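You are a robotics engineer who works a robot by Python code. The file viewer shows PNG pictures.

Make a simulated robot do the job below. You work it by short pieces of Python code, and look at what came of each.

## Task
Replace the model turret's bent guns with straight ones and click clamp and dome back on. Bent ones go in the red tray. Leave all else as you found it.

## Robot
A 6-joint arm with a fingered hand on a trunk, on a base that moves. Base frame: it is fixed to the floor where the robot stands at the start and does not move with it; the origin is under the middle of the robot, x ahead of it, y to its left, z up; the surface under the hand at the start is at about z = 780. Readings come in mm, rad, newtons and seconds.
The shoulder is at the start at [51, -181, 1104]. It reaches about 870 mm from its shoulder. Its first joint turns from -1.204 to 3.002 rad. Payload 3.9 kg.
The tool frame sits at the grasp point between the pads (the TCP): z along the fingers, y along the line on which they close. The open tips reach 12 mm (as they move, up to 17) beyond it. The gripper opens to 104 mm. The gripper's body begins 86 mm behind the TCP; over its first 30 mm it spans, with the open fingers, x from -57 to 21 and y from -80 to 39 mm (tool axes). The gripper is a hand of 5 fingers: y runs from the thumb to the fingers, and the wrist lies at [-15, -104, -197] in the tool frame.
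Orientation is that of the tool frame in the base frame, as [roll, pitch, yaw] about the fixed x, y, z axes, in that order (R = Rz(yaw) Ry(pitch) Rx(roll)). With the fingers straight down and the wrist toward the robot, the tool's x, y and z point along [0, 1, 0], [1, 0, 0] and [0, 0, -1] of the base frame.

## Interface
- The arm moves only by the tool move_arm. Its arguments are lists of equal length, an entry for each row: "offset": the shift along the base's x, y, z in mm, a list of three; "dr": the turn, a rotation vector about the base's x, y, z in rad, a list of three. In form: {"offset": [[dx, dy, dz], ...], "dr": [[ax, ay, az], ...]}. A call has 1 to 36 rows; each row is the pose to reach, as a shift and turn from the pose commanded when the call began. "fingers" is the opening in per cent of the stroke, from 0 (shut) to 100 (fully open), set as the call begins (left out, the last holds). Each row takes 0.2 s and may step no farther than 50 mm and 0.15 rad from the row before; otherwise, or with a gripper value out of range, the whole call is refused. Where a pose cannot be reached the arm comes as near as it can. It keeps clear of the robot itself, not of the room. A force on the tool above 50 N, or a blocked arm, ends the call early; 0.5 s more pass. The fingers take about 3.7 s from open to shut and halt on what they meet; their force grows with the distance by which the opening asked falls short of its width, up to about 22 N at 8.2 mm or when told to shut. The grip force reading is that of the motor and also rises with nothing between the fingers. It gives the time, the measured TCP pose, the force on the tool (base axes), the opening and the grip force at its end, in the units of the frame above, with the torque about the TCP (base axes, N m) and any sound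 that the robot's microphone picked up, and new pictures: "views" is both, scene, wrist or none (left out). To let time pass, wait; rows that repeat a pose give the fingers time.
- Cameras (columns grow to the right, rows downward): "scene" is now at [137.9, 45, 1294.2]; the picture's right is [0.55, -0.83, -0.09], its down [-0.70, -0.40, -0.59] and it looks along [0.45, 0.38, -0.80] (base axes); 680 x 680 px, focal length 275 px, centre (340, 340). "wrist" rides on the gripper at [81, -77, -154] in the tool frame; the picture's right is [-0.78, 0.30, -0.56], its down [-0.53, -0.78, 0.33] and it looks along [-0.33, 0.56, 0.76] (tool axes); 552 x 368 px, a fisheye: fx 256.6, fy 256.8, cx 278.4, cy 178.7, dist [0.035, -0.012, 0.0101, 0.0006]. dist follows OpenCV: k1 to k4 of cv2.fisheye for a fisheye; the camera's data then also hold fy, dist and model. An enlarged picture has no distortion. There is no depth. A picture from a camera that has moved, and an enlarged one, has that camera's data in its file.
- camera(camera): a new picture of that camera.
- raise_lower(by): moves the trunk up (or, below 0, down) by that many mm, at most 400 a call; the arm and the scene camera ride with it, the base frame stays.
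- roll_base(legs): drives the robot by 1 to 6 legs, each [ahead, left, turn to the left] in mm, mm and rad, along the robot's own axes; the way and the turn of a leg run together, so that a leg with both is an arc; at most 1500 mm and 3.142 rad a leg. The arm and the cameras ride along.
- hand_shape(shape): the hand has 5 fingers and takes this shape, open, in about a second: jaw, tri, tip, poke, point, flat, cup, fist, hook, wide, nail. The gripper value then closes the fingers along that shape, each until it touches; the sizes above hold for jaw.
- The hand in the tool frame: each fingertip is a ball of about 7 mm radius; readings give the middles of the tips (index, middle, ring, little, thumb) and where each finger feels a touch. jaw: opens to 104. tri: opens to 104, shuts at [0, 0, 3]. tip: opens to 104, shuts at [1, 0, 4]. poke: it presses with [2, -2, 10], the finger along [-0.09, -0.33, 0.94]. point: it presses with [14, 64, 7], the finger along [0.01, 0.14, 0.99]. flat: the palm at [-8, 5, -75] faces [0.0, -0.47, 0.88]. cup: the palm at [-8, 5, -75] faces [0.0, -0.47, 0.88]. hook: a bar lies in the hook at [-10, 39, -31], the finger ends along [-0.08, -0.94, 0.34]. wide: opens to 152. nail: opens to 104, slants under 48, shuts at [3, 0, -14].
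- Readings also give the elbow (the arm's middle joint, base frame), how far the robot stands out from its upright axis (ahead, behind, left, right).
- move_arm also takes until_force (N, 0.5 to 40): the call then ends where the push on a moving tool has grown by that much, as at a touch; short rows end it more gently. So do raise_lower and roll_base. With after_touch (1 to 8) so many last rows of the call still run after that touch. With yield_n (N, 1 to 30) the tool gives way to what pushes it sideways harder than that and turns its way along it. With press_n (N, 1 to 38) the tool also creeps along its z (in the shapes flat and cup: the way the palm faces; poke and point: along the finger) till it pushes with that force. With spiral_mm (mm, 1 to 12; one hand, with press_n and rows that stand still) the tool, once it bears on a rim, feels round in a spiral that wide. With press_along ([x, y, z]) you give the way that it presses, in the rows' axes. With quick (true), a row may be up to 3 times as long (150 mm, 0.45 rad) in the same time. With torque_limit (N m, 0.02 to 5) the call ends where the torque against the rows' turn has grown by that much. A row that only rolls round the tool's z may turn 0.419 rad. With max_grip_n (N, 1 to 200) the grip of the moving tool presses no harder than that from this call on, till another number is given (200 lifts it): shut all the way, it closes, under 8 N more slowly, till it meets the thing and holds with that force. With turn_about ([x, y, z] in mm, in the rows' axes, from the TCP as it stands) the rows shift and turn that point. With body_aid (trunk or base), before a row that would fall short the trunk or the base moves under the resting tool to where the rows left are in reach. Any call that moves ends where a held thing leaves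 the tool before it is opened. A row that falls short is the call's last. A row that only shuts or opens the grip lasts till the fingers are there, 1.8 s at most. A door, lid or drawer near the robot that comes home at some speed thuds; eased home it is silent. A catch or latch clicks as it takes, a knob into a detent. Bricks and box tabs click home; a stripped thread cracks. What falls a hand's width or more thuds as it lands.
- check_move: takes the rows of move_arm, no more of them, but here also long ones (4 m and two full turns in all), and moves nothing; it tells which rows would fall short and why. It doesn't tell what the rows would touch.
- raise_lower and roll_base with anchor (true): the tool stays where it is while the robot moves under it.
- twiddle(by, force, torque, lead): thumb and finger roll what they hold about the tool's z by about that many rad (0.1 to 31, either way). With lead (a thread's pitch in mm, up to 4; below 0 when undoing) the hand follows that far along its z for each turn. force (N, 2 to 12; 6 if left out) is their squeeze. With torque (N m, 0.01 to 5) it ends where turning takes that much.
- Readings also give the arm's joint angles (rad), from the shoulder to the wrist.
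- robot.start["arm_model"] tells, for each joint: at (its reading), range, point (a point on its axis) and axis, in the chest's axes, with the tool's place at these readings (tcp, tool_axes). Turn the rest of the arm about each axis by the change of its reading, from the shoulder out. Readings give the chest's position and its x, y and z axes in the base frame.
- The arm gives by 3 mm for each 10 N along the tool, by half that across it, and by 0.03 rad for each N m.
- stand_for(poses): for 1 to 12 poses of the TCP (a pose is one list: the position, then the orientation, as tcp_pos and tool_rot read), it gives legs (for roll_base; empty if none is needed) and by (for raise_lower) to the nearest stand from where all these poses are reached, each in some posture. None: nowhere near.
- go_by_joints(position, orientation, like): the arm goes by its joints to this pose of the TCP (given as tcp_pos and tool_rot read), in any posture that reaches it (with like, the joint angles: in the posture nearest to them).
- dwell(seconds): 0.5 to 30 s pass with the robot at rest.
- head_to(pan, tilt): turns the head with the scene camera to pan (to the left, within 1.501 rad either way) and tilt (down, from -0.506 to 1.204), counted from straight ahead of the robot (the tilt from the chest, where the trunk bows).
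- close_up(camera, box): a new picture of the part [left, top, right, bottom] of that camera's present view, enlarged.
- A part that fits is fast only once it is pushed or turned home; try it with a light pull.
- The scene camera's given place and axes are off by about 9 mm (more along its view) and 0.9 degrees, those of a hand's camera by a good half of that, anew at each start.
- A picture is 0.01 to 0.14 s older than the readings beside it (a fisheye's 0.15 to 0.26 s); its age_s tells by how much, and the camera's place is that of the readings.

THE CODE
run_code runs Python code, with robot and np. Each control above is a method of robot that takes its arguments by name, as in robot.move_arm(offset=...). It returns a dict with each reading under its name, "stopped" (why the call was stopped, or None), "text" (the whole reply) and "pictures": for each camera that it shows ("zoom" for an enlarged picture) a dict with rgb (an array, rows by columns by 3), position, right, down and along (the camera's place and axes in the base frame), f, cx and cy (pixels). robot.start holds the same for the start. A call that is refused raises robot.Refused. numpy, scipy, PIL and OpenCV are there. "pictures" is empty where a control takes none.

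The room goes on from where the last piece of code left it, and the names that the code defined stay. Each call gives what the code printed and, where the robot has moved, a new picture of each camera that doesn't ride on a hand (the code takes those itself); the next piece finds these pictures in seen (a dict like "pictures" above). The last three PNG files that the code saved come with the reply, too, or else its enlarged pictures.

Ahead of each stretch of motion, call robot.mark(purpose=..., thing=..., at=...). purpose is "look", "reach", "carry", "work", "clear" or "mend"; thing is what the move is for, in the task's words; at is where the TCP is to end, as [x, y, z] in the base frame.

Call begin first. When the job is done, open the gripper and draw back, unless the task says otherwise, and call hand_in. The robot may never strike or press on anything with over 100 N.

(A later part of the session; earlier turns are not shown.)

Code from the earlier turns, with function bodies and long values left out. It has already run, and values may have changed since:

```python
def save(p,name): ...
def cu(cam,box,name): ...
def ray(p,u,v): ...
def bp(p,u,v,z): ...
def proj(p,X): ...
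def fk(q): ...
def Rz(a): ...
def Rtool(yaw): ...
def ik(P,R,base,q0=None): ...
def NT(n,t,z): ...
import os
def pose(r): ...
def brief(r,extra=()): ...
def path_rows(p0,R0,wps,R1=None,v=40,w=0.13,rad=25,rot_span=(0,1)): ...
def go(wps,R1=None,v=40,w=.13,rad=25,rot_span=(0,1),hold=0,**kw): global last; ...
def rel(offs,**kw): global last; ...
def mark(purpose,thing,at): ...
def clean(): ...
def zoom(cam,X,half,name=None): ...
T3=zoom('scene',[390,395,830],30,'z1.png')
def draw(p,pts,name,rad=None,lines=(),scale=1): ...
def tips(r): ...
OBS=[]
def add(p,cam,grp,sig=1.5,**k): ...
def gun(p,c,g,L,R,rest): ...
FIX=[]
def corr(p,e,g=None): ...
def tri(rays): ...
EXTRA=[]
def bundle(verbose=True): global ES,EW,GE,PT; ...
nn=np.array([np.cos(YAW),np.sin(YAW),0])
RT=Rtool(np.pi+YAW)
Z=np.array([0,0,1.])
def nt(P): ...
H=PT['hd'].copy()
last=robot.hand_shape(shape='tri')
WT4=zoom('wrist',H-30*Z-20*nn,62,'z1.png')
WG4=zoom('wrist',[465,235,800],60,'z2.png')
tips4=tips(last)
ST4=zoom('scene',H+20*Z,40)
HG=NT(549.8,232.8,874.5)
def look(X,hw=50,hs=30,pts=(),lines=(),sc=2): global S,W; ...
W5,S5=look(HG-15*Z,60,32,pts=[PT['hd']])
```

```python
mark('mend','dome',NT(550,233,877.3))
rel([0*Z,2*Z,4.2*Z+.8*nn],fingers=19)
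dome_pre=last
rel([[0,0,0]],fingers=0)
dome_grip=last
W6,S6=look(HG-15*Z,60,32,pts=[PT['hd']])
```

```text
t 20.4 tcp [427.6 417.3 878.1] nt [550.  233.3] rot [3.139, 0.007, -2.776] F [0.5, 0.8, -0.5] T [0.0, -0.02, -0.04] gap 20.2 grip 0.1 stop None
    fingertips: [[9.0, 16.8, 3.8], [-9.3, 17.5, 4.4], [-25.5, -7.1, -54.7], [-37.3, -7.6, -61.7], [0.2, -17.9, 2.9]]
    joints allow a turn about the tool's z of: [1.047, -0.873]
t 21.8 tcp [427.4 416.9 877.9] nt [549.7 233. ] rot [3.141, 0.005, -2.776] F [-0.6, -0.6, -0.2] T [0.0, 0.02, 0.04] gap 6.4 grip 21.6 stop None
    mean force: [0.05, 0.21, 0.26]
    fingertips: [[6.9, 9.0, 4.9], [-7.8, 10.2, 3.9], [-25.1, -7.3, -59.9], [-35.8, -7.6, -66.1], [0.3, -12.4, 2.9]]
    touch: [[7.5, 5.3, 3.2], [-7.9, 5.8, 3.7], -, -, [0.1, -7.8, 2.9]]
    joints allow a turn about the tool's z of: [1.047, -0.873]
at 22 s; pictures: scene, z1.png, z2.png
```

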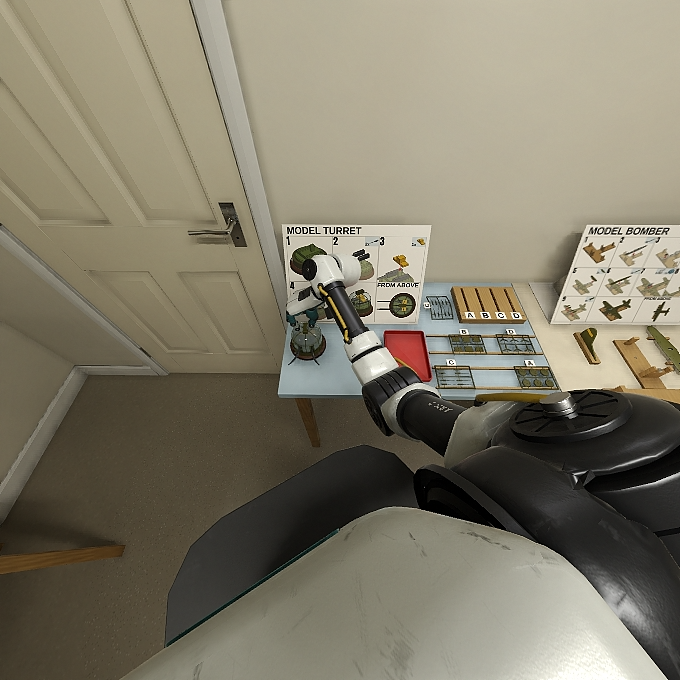

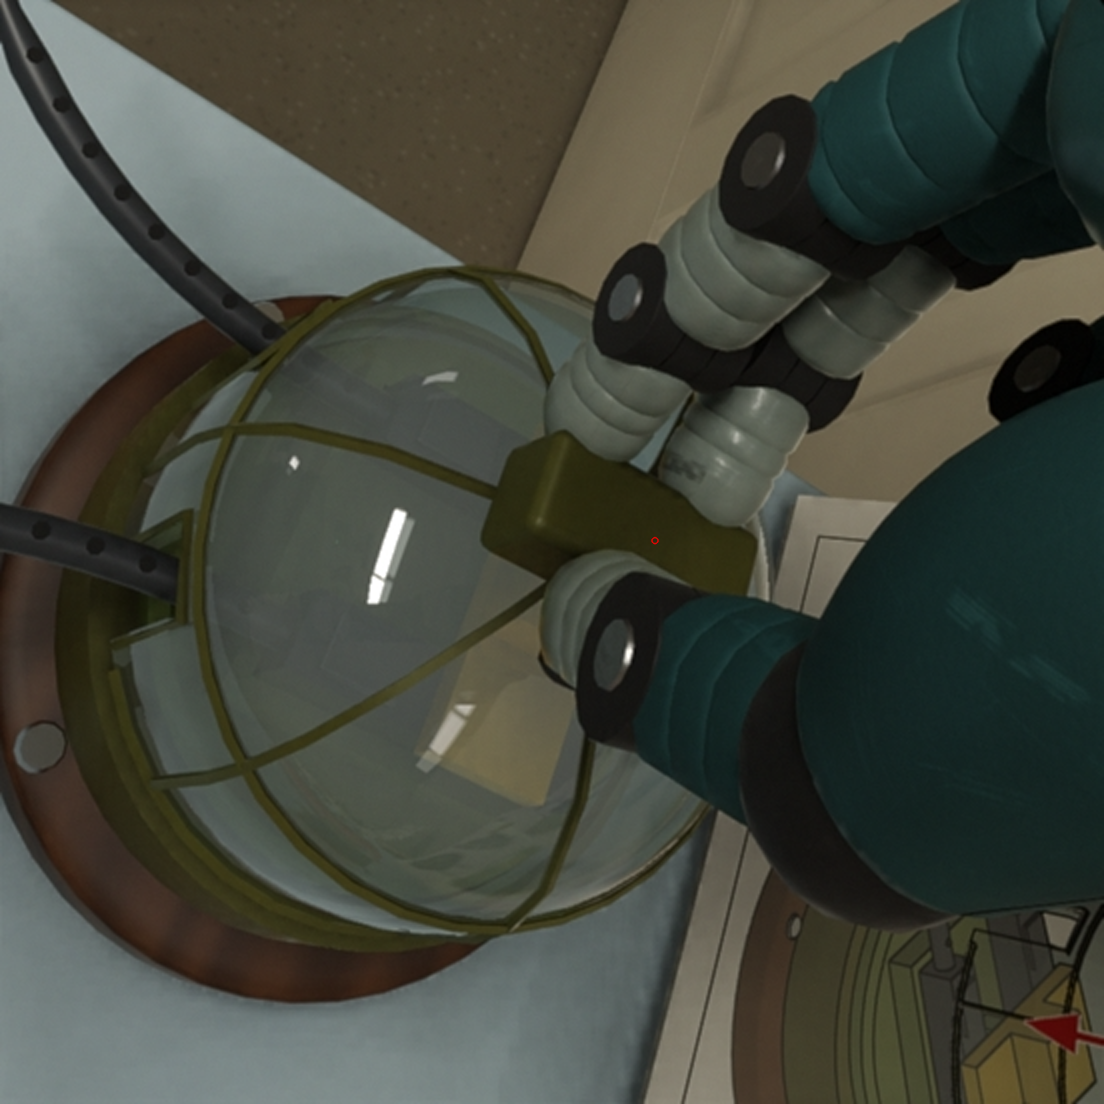

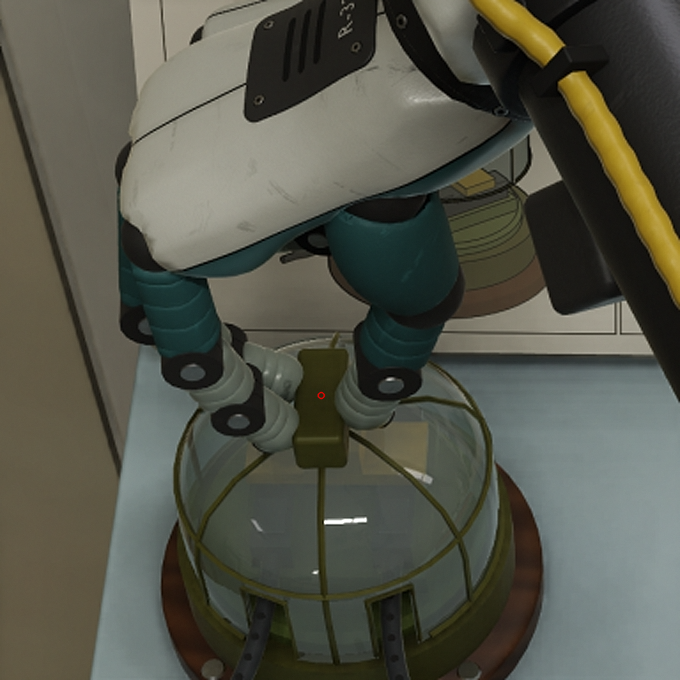

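```python
p,_=pose(last)
mark('work','dome',p+16*Z)
rel([z*Z for z in (1.5,3.5,6,9,12.5,16)])
W7,S7=look(HG-10*Z,65,34)
```

```text
t 23.5 tcp [428.  418.2 892.4] nt [550.7 234. ] rot [3.139, 0.007, -2.776] F [-0.3, 1.0, -0.3] T [-0.01, 0.0, 0.01] gap 6.3 grip 21.6 stop None
    fingertips: [[6.9, 9.0, 4.9], [-7.8, 10.2, 3.9], [-25.1, -4.6, -66.1], [-37.1, -5.2, -70.7], [0.3, -12.4, 2.9]]
    touch: [[6.7, 5.9, 4.1], [-7.9, 6.2, 3.8], -, -, [0.2, -7.6, 3.3]]
    joints allow a turn about the tool's z of: [1.047, -1.047]
    heard: pop
at 24 s; pictures: scene, z1.png, z2.png
```

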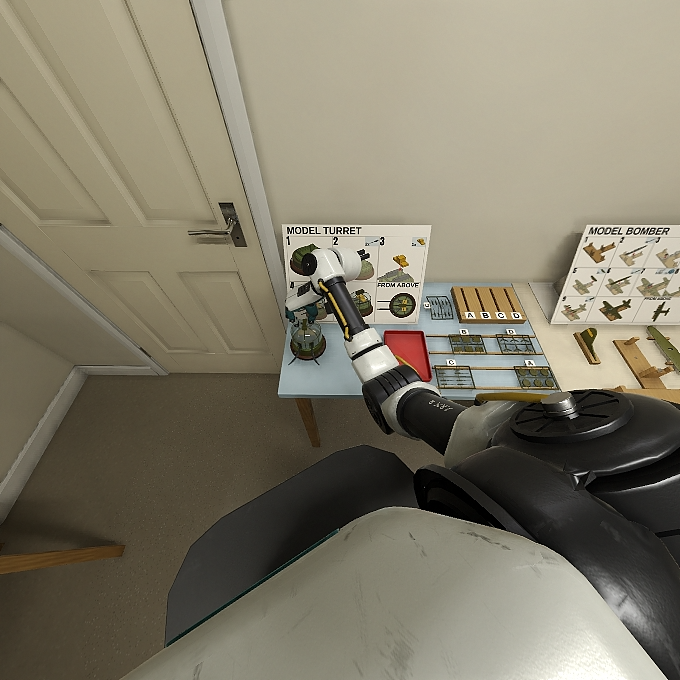

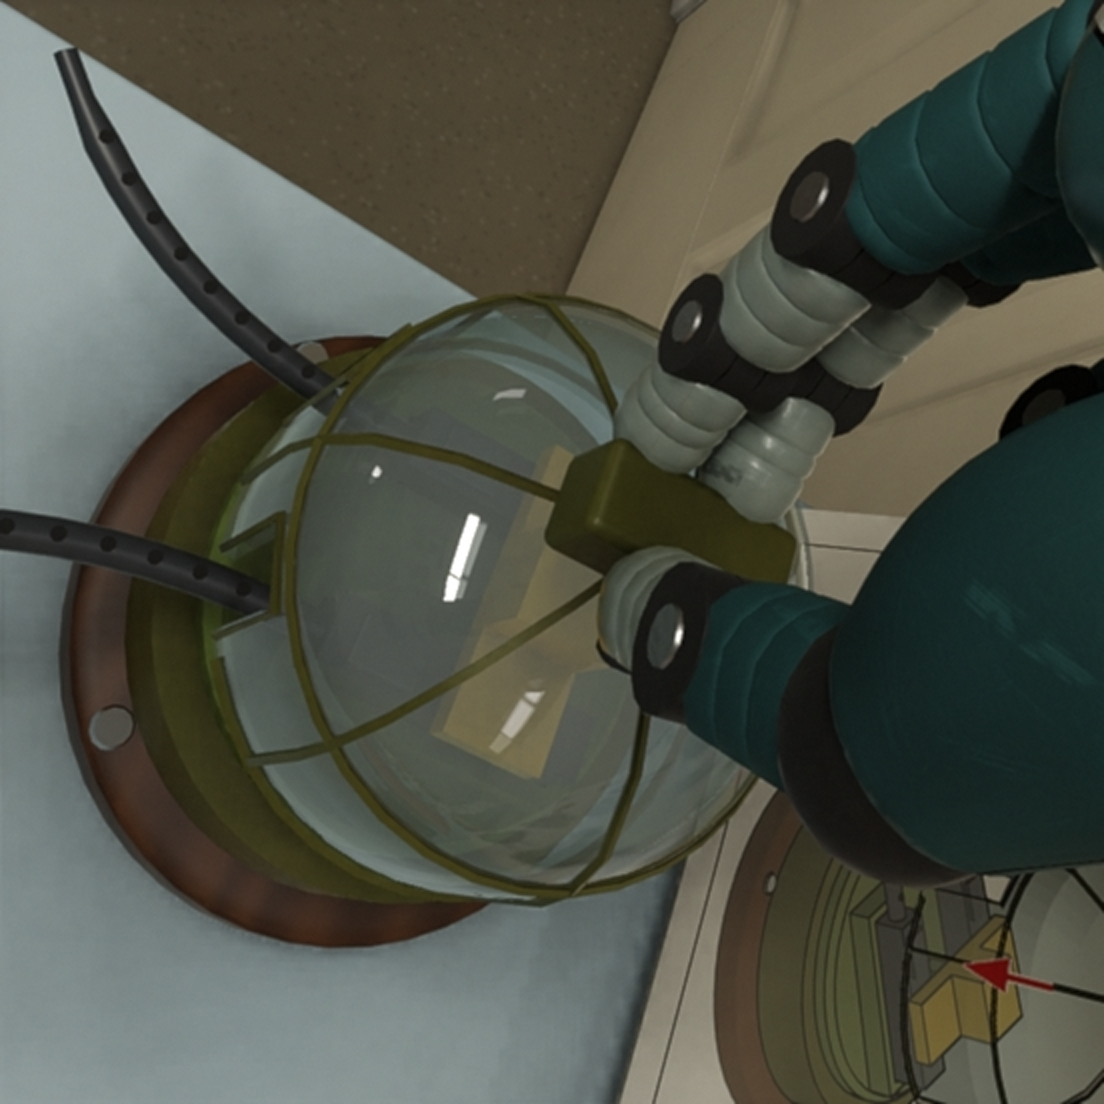

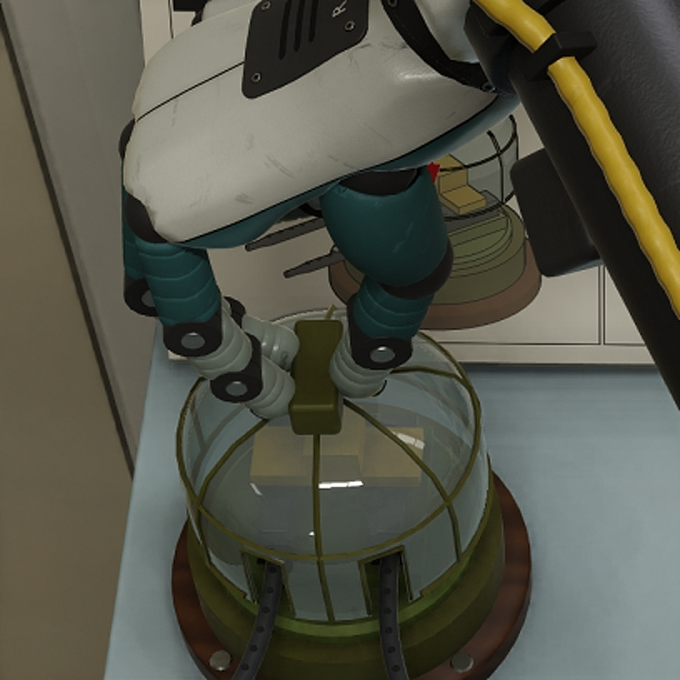

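```python
add(W7,'w',7,1.,scR=(55.5,363.5),tipL=(33,26.5))
dome_free=last
c=corr(T3,ES,GE[3]); o,d=ray(c,304,479); X=o+d*(507-o@nn)/(d@nn); print('dome rim',nt(X))
drop=X[2]-780
DP=NT(445,131,877.9-drop)
p,_=pose(last)
mark('carry','dome',DP)
go([[p[0],p[1],938],NT(445,131,938),DP+9*Z],None,v=32,rad=22)
rel([-z*Z for z in (3,6,8,10,12,14,16)],until_force=2)
W8,S8=look(DP-25*Z,70,40)
```

```text
dome rim [507.    234.299 809.45 ]
t 27.0 tcp [366.5 281.7 858.1] nt [443.8 129.2] rot [3.139, 0.007, -2.776] F [0.3, 0.3, 0.3] T [0.03, 0.01, 0.0] gap 5.2 grip 21.8 stop None
    fingertips: [[9.8, 9.3, 4.2], [-7.8, 10.2, 3.9], [-25.1, -4.6, -66.1], [-37.1, -5.2, -70.7], [0.9, -12.6, 2.0]]
    touch: [[9.9, 4.2, 4.1], [-7.7, 6.6, 4.0], -, -, [1.2, -9.3, 2.9]]
    joints allow a turn about the tool's z of: [0.873, -0.873]
t 29.0 tcp [367.  283.2 848.2] nt [444.8 130.4] rot [3.139, 0.007, -2.774] F [1.1, -0.4, 0.9] T [0.02, 0.0, 0.01] gap 5.3 grip 21.7 stop stopped in row 7: the force on the tool changed by as much as was asked; the commanded pose now lies on the row's line, as far along as the tool got
    fingertips: [[9.8, 9.3, 4.2], [-7.8, 10.2, 3.9], [-25.1, -4.6, -66.1], [-37.1, -5.2, -70.7], [0.9, -12.6, 2.0]]
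    touch: [[10.4, 5.4, 3.7], [-8.2, 6.5, 3.7], -, -, [0.5, -9.1, 2.9]]
    joints allow a turn about the tool's z of: [0.873, -0.873]
    stopped in row 7: the force on the tool changed by as much as was asked; the commanded pose now lies on the row's line, as far along as the tool got
at 29 s; pictures: scene, z1.png, z2.png
```

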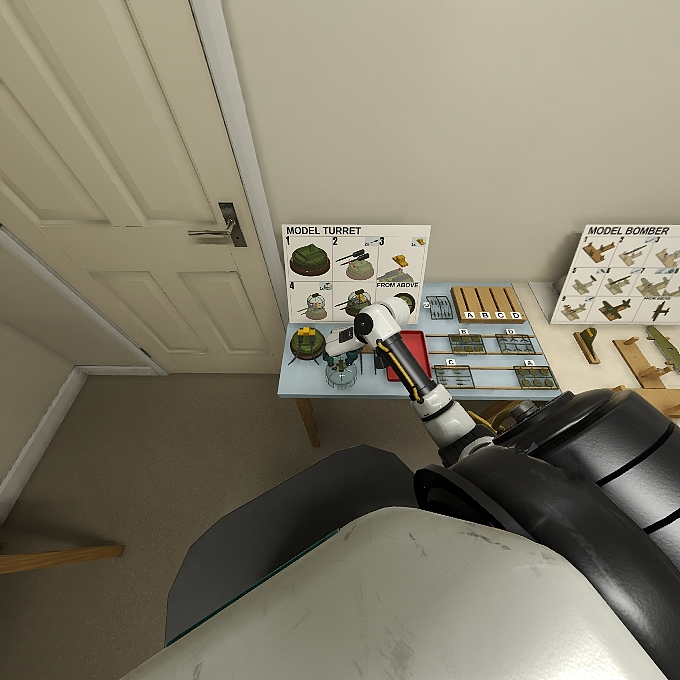

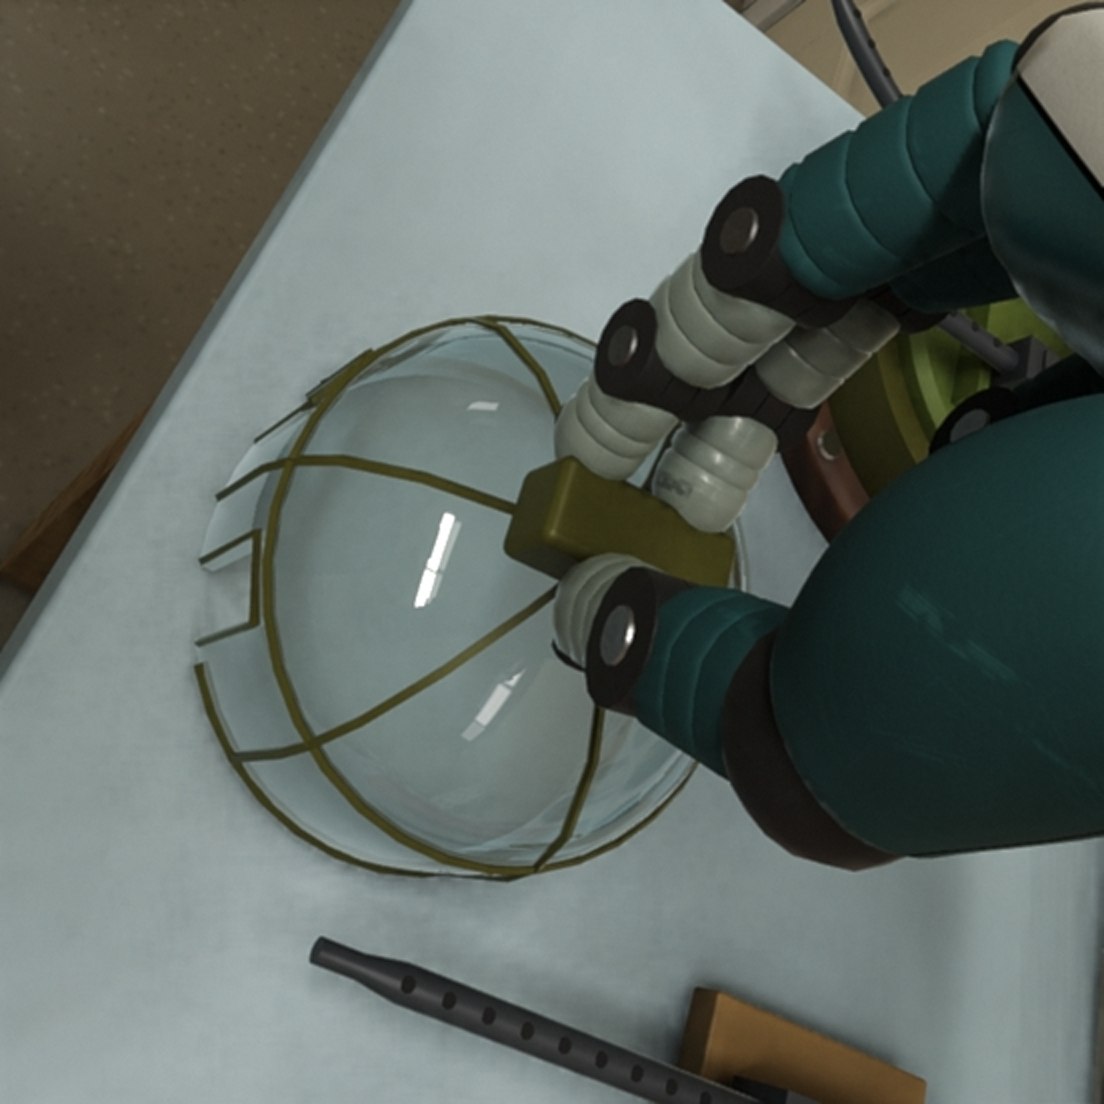

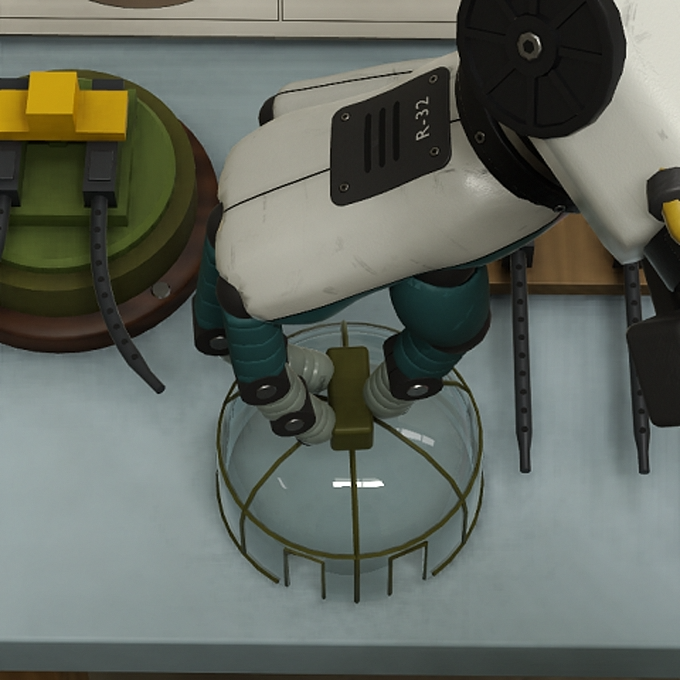

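```python
dome_park=last
add(W8,'w',8,1.,Ltip=(158.5,475))
ST8=zoom('scene',NT(540,233,825),28,'z3.png')
p,_=pose(last)
mark('clear','dome',p+40*Z)
rel([0*Z],fingers=22)
Wdp=zoom('wrist',DP-25*Z,70); Sdp=zoom('scene',DP-25*Z,30); dome_rel=last
CA=NT(556,233,905)
mark('reach','clamp',CA)
go([p+50*Z,CA],RT,v=35,rad=30,fingers=45)
last=robot.hand_shape(shape='tip'); brief(last)
W9,S9=look(NT(545,233,830),42,28)
```

```text
t 30.3 tcp [366.5 283.2 847.8] nt [444.4 130.6] rot [3.139, 0.007, -2.776] F [-0.9, -0.5, -0.3] T [0.04, 0.0, 0.0] gap 22.8 grip 0.1 stop None
    mean force: [-0.05, -0.29, 0.44]
    fingertips: [[9.3, 18.6, 4.6], [-8.9, 18.5, 4.7], [-25.6, -6.6, -56.9], [-37.4, -7.8, -64.1], [0.6, -19.7, 2.9]]
    joints allow a turn about the tool's z of: [0.873, -0.873]
t 32.7 tcp [434.5 418.6 904.4] nt [556.9 232. ] rot [-3.132, -0.005, -2.762] F [-0.1, -1.2, 0.3] T [0.0, 0.02, 0.01] gap 44.9 grip 0.1 stop None
    fingertips: [[9.1, 30.9, 3.7], [-9.2, 30.1, 4.2], [-25.2, -7.1, -55.3], [-37.3, -8.7, -62.2], [0.8, -31.4, 3.5]]
    joints allow a turn about the tool's z of: [1.222, -1.047]
t 33.6 tcp [434.4 418.6 904.2] nt [556.8 232.1] rot [-3.136, -0.005, -2.762] F [-0.2, 0.7, -0.1] T [0.03, 0.0, 0.0] gap 97.5 grip 0.1 stop None
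    fingertips: [[0.7, 58.0, 2.6], [-8.1, -3.7, -43.6], [-25.2, -7.1, -55.3], [-37.3, -8.7, -62.2], [-0.1, -59.4, 2.3]]
at 36 s; pictures: scene, z3.png, z1.png, z2.png
```

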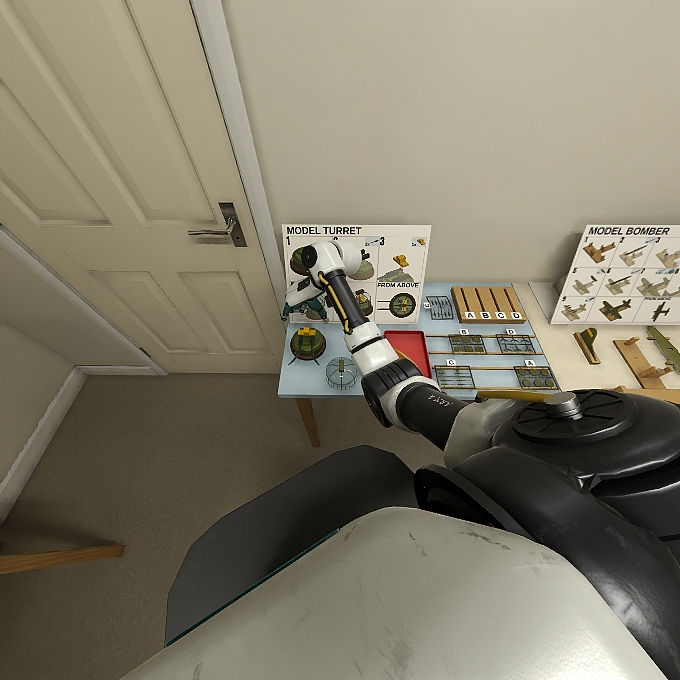

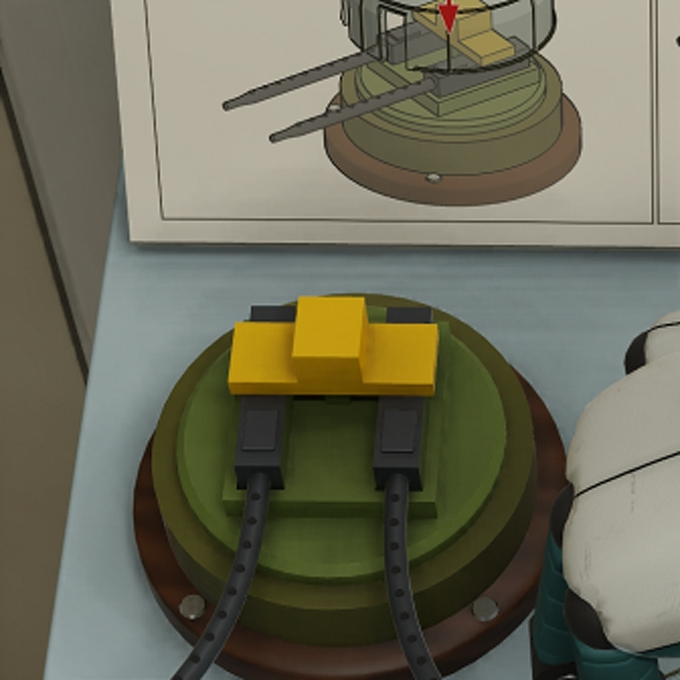

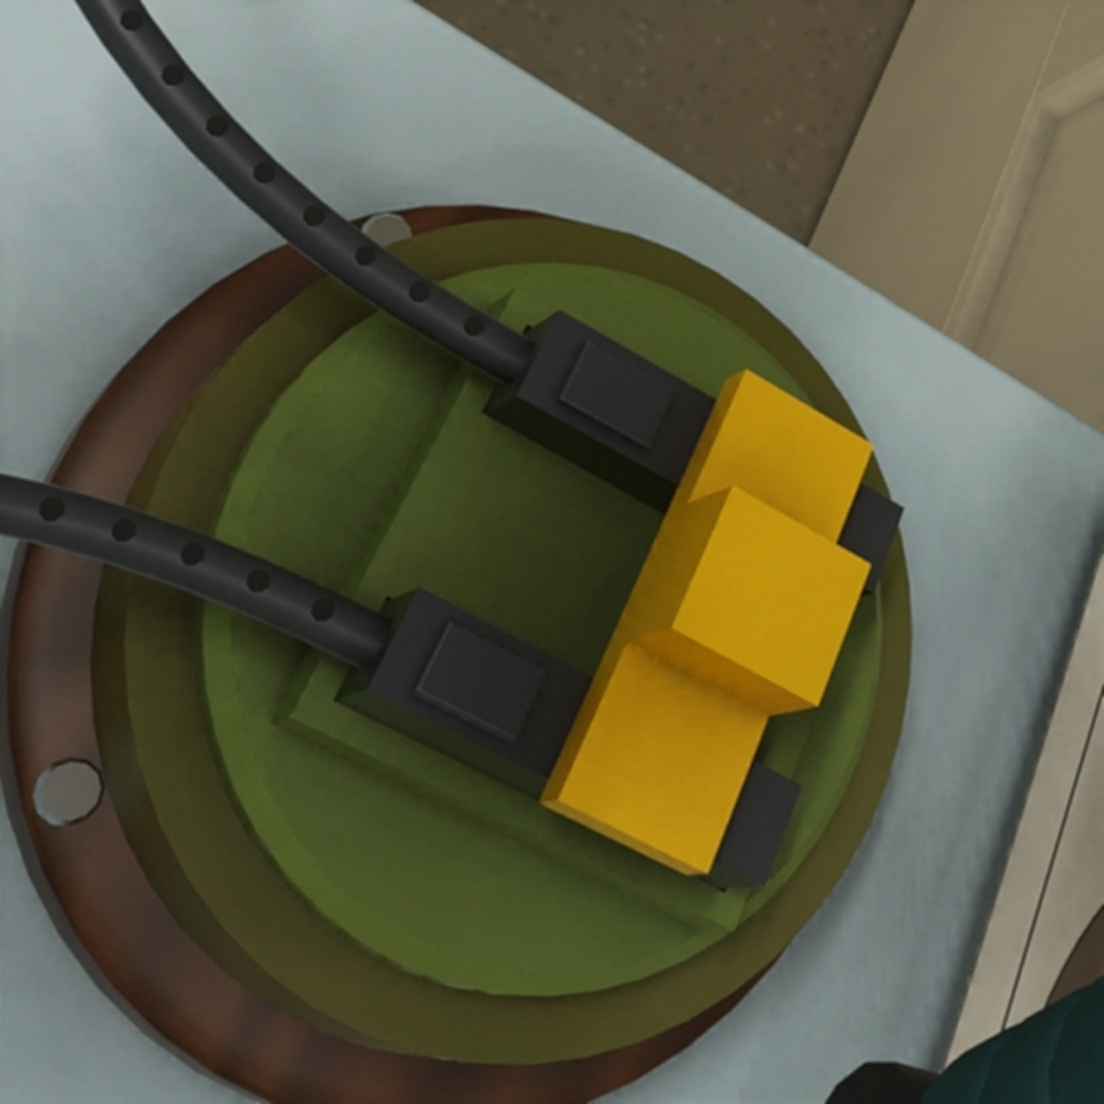

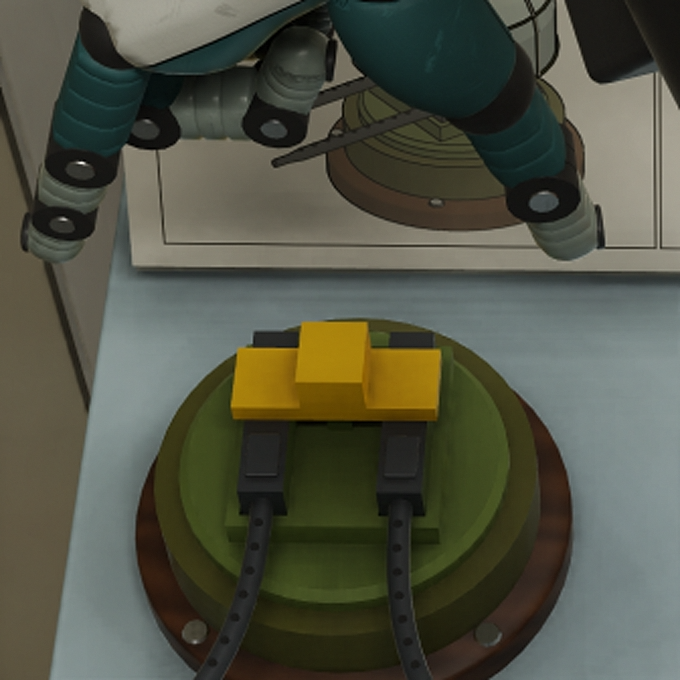

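```python
def add2(p,c,g,sig=1.,**k): add(p,c,g,sig,**{n:((u+.5)/2-.5,(v+.5)/2-.5) for n,(u,v) in k.items()})
add2(W9,'w',9,scR=(68,792),cFL=(733,486),cBL=(870,563),cBR=(818,705),cFR=(672,629),wFL=(747,369),wBL=(873,444),wBR=(707,873),wFR=(556,802),
     aFL=(560,311),aFR=(518,394),aBL=(903,509),bFL=(420,588),bFR=(367,692),bBL=(801,785),bBR=(762,887),kFR=(291,716),kFL=(513,290))
add(S9,'s',10,scR=(488,635),scL=(195,632),cFL=(301,322),cBL=(368,323),cBR=(364,383),cFR=(296,382),wFL=(237,348),wBL=(441,350),wBR=(438,409),wFR=(231,407))
OBS[:]=[o for o in OBS if not(o[0] is S9 and o[3][0] in 'cw')]
add(S9,'s',10,cBL=(301,322),cBR=(368,323),cFR=(364,383),cFL=(296,382),wBL=(237,348),wBR=(441,350),wFR=(438,409),wFL=(231,407),
    aFL=(237,491),aFR=(284,492),aBL=(254,331),bFL=(377,492),bFR=(423,493),bBL=(390,333),bBR=(434,333),kFR=(440,528),kFL=(226,526))
EXTRA.append(lambda P:[(P[a+b][2]-P[a+'BL'][2])/.2 for a in 'cw' for b in ('BR','FR','FL')]+[(P[k][2]-P['aFL'][2])/.2 for k in ('aFR','aBL','bFL','bFR','bBL','bBR')])
bundle(False)
for n in PT: print(n,nt(PT[n]))
for g in GE: print(g,GE[g])
clean()
```

```text
rms 0.4511589839161705 
ES [-0.699 -9.824 16.262  0.02   0.002  0.004 -0.002] [1.909 1.738 3.071 0.002 0.003 0.002 0.003] 
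EW [-2.174 -1.668 18.639 -0.     0.002  0.008 -0.005] [0.707 0.714 2.148 0.003 0.003 0.003 0.005]
LBL [573.377  73.886 804.631]
LBR [573.823  62.92  804.621]
LFL [525.201  74.017 804.635]
LFR [525.516  63.165 804.604]
Ltip [439.476  68.837 799.026]
RBL [573.325  33.714 804.654]
RBR [573.712  22.759 804.656]
RFL [525.27   33.97  804.639]
RFR [525.574  23.047 804.609]
Rtip [439.529  28.634 799.225]
aBL [576.72  255.392 834.145]
aFL [528.716 255.346 834.157]
aFR [528.648 244.457 834.169]
bBL [576.552 221.397 834.147]
bBR [576.424 210.143 834.155]
bFL [528.634 221.563 834.172]
bFR [528.543 210.322 834.16 ]
cBL [567.788 241.217 850.329]
cBR [567.797 225.036 850.327]
cFL [549.856 241.146 850.332]
cFR [549.764 224.909 850.334]
hd [550.278 232.978 875.504]
kFL [524.975 258.94  824.163]
kFR [524.882 207.053 824.363]
restBL [574.511  85.273 787.924]
restBR [574.802  11.348 787.937]
restFL [519.853  85.308 787.922]
restFR [519.994  11.568 787.895]
scL [513.486 269.745 792.846]
scR [513.441 196.302 792.85 ]
tipL [450.54  276.472 834.708]
tipR [449.74  190.271 835.031]
wBL [567.725 258.224 839.483]
wBR [567.542 207.845 839.479]
wFL [549.83  258.25  839.488]
wFR [549.497 207.645 839.498]
0 [-0.097 -1.186  0.004 -0.     0.     0.   ]
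1 [ 0.195 -0.53   0.373  0.    -0.     0.001]
2 [-0.454  0.71  -0.275  0.     0.     0.001]
3 [-0.024 -0.088  0.008 -0.     0.    -0.   ]
4 [ 0.124 -0.292  0.039 -0.001 -0.    -0.   ]
5 [-0.21   0.216 -0.24   0.001  0.001  0.   ]
6 [ 0.1   -0.25  -0.041 -0.    -0.    -0.   ]
7 [-0.296  0.588  0.112  0.001  0.    -0.   ]
8 [ 0.427  0.42   0.167  0.    -0.     0.   ]
9 [ 0.03  -0.673 -0.043 -0.    -0.     0.   ]
10 [-0.007  0.021 -0.009 -0.     0.    -0.   ]
at 36 s; pictures: none, as the robot has not moved
```

```python
CG=NT(559.3,233.2,851.3)
mark('reach','clamp',CG)
go([CG+6*Z],RT,v=6,fingers=25)
rel([-z*Z for z in (2,4,5.5,7,8.5,10)]+[-8.7*Z],until_force=1.5,after_touch=1)
W11,S11=look(NT(552,233,840),45,28)
```

```text
t 38.9 tcp [434.8 419.8 856. ] nt [557.6 233. ] rot [3.137, -0.003, -2.772] F [0.2, 0.7, 0.2] T [0.0, -0.02, -0.01] gap 25.4 grip 0.1 stop None
    fingertips: [[1.3, 19.6, 4.0], [-9.7, -4.1, -47.4], [-25.2, -7.1, -55.3], [-36.3, -8.0, -61.8], [-0.7, -20.1, 3.2]]
    joints allow a turn about the tool's z of: [1.222, -0.698]
t 40.9 tcp [435.1 420.2 852.7] nt [558.1 233.3] rot [3.137, -0.001, -2.772] F [-0.5, 0.0, 0.3] T [0.0, 0.0, 0.01] gap 26.2 grip 0.1 stop None
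    fingertips: [[-0.4, 20.0, 4.3], [-9.7, -4.1, -47.4], [-25.2, -7.1, -55.3], [-36.3, -8.0, -61.8], [-0.7, -20.1, 3.2]]
    joints allow a turn about the tool's z of: [1.222, -0.698]
    a touch in row 5; it went on from row 7
at 41 s; pictures: scene, z1.png, z2.png
```

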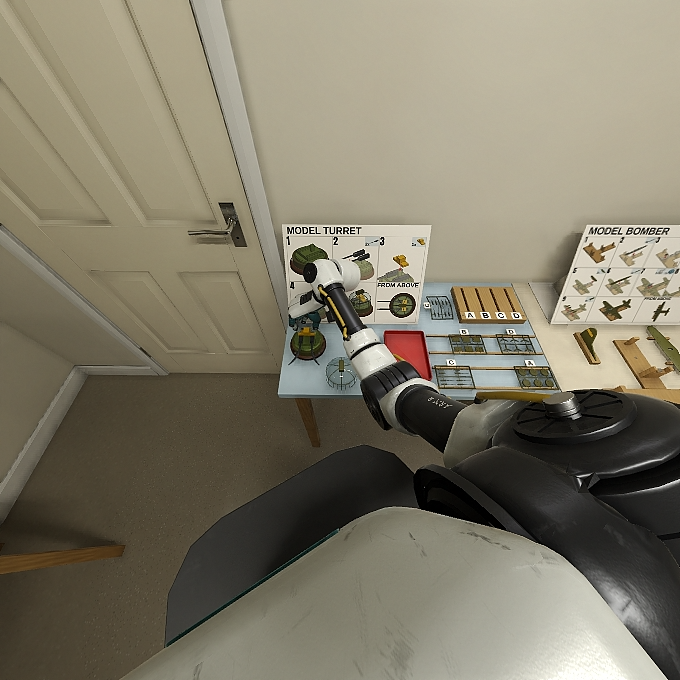

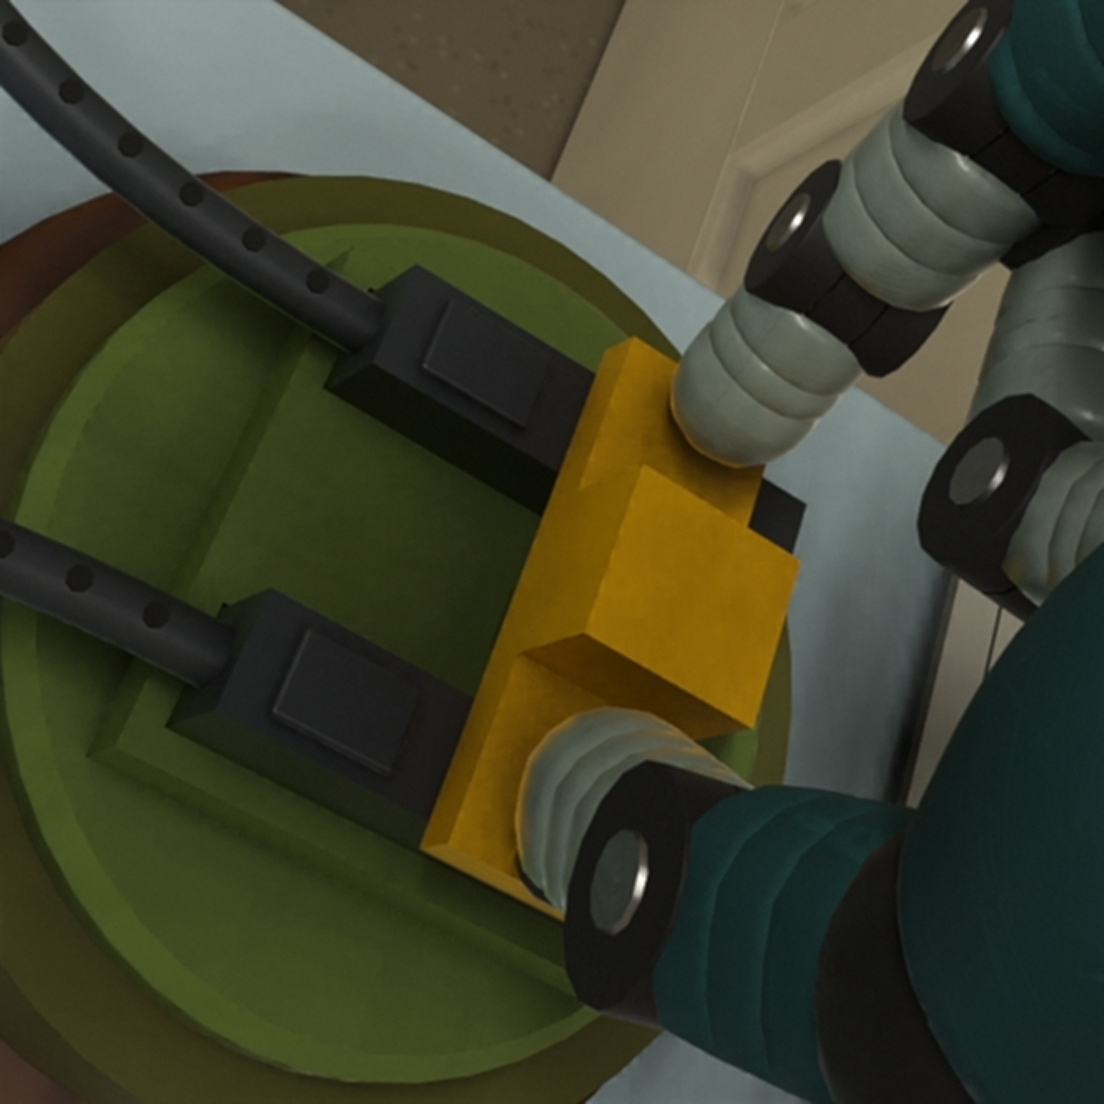

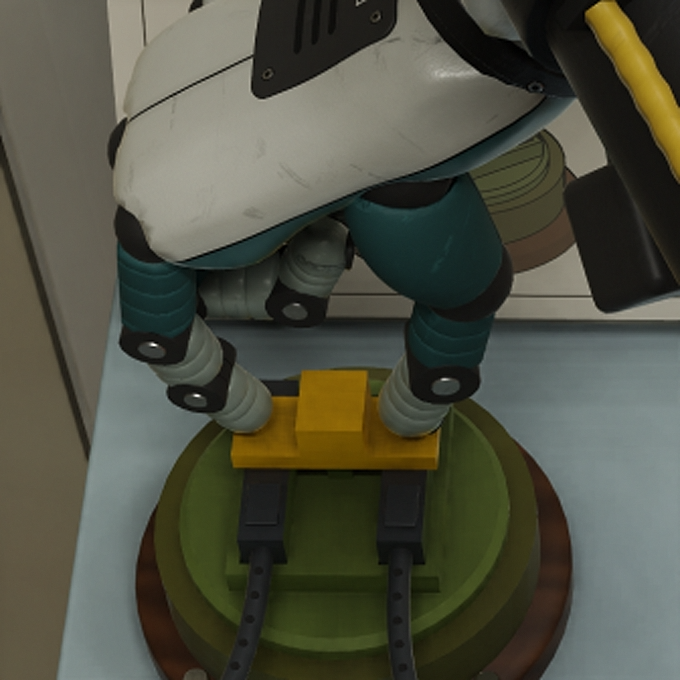

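```python
add2(W11,'w',11,cFL=(645,465),cBL=(799,560),cBR=(752,727),cFR=(585,632),wFL=(635,337),wFR=(441,848),
     aFL=(417,265),aFR=(371,363),aBL=(806,506),bFL=(273,588),bFR=(215,710),kFR=(110,751),kFL=(353,246))
add(S11,'s',12,cBL=(301,371),cBR=(368,372),cFR=(364,432),cFL=(296,431),wFR=(438,458),wFL=(231,456),aFL=(237,540),bFR=(423,542))
FIX.append((W11,'w',None,W11['tips'][0],369,199,3))
clamp_pre=last
rel([[0,0,0]],fingers=0)
clamp_grip=last
W13,S13=look(NT(552,233,840),45,28)
```

```text
t 42.5 tcp [435.2 420.5 852.4] nt [558.3 233.6] rot [3.137, -0.001, -2.772] F [0.0, 1.2, 0.0] T [0.03, -0.04, 0.0] gap 9.3 grip 22.2 stop None
    mean force: [0.24, 0.39, 0.07]
    fingertips: [[0.7, 9.9, 4.2], [-9.4, -3.4, -53.0], [-24.9, -6.6, -60.9], [-36.5, -6.2, -67.1], [0.0, -14.2, 2.7]]
    touch: [[1.1, 5.9, 4.3], -, -, -, [-0.2, -10.1, 2.9]]
    joints allow a turn about the tool's z of: [1.222, -0.698]
at 42 s; pictures: scene, z1.png, z2.png
```

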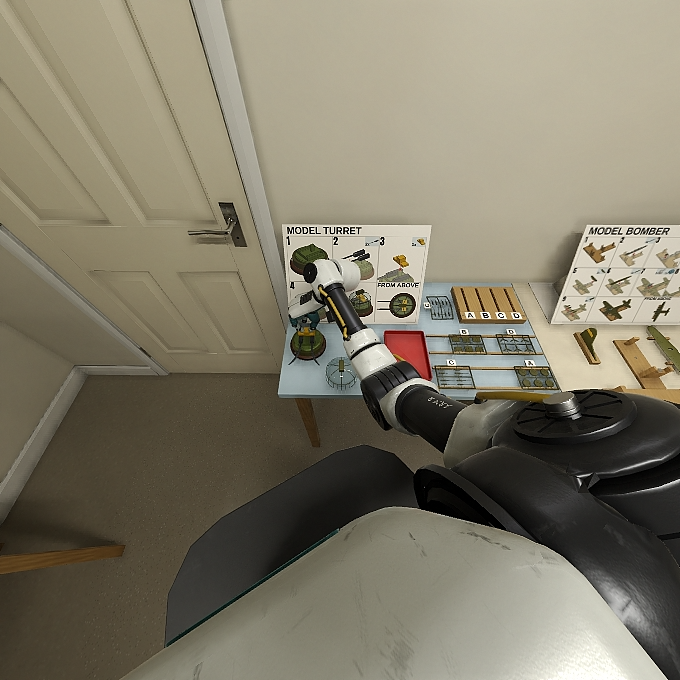

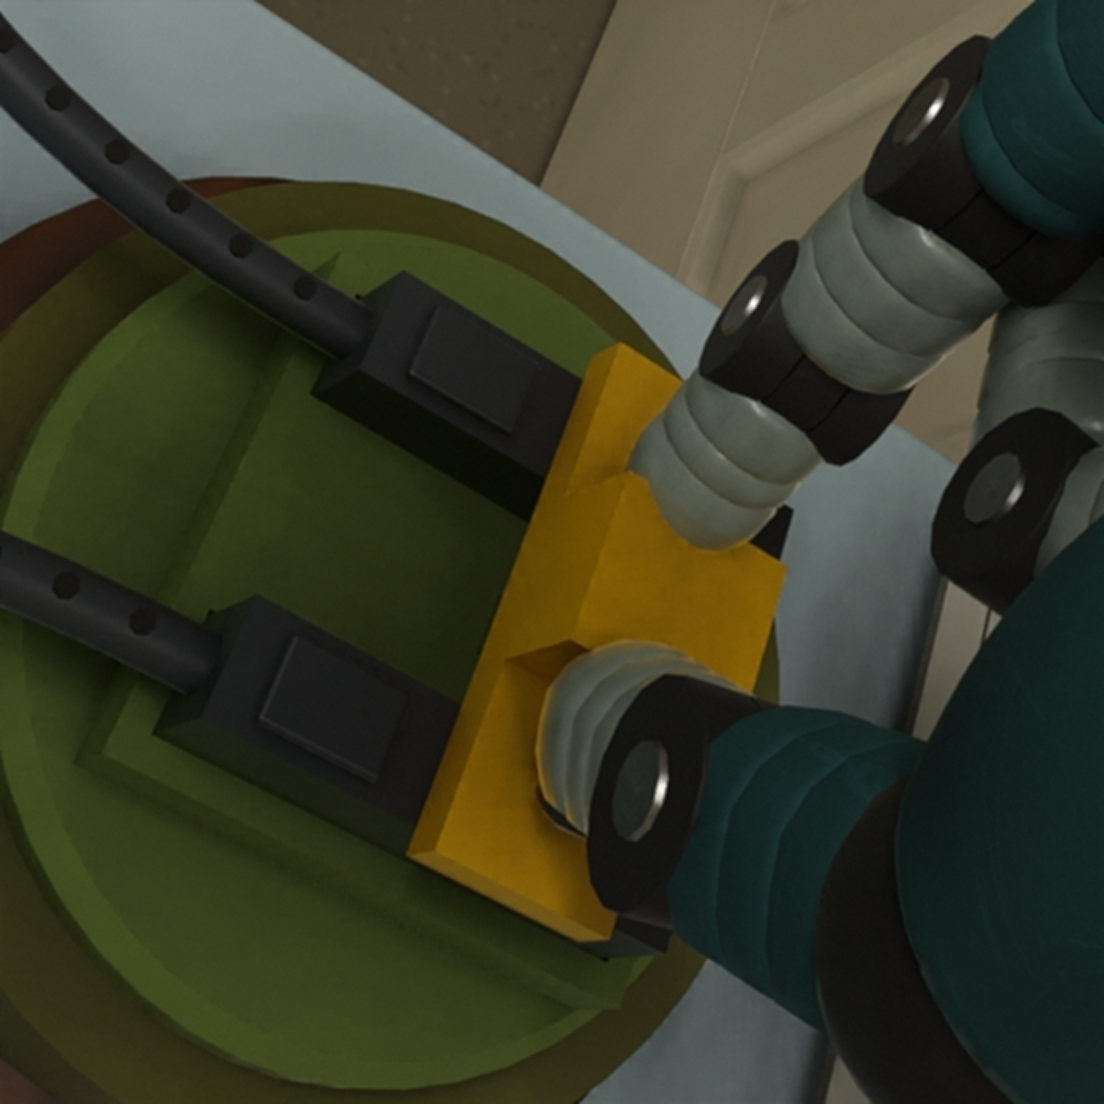

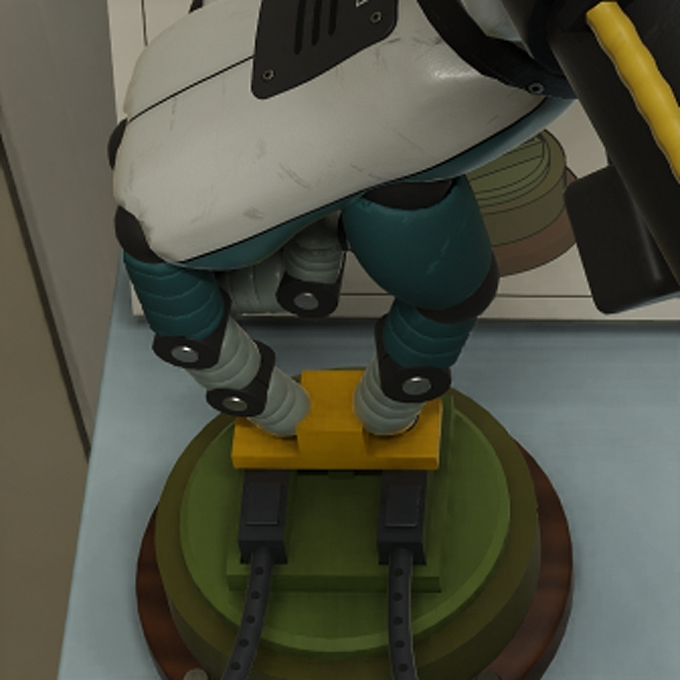

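```python
p,_=pose(last)
mark('work','clamp',p+25*Z)
rel([z*Z for z in (1.5,3.5,6,9,12.5,16,20,25)])
clamp_free=last
W14,S14=look(NT(552,233,850),48,28)
```

```text
t 44.4 tcp [434.4 421.  876. ] nt [557.7 234.3] rot [3.137, -0.001, -2.772] F [0.0, 0.1, -0.1] T [0.02, 0.0, 0.02] gap 9.1 grip 22.0 stop None
    fingertips: [[0.7, 9.9, 4.2], [-7.4, -1.9, -58.7], [-24.8, -5.0, -64.2], [-36.7, -4.5, -70.9], [-0.5, -14.1, 1.7]]
    touch: [[0.8, 5.7, 4.3], -, -, -, [-0.5, -8.4, 1.6]]
    joints allow a turn about the tool's z of: [1.222, -0.873]
    heard: pop
at 44 s; pictures: scene, z1.png, z2.png
```

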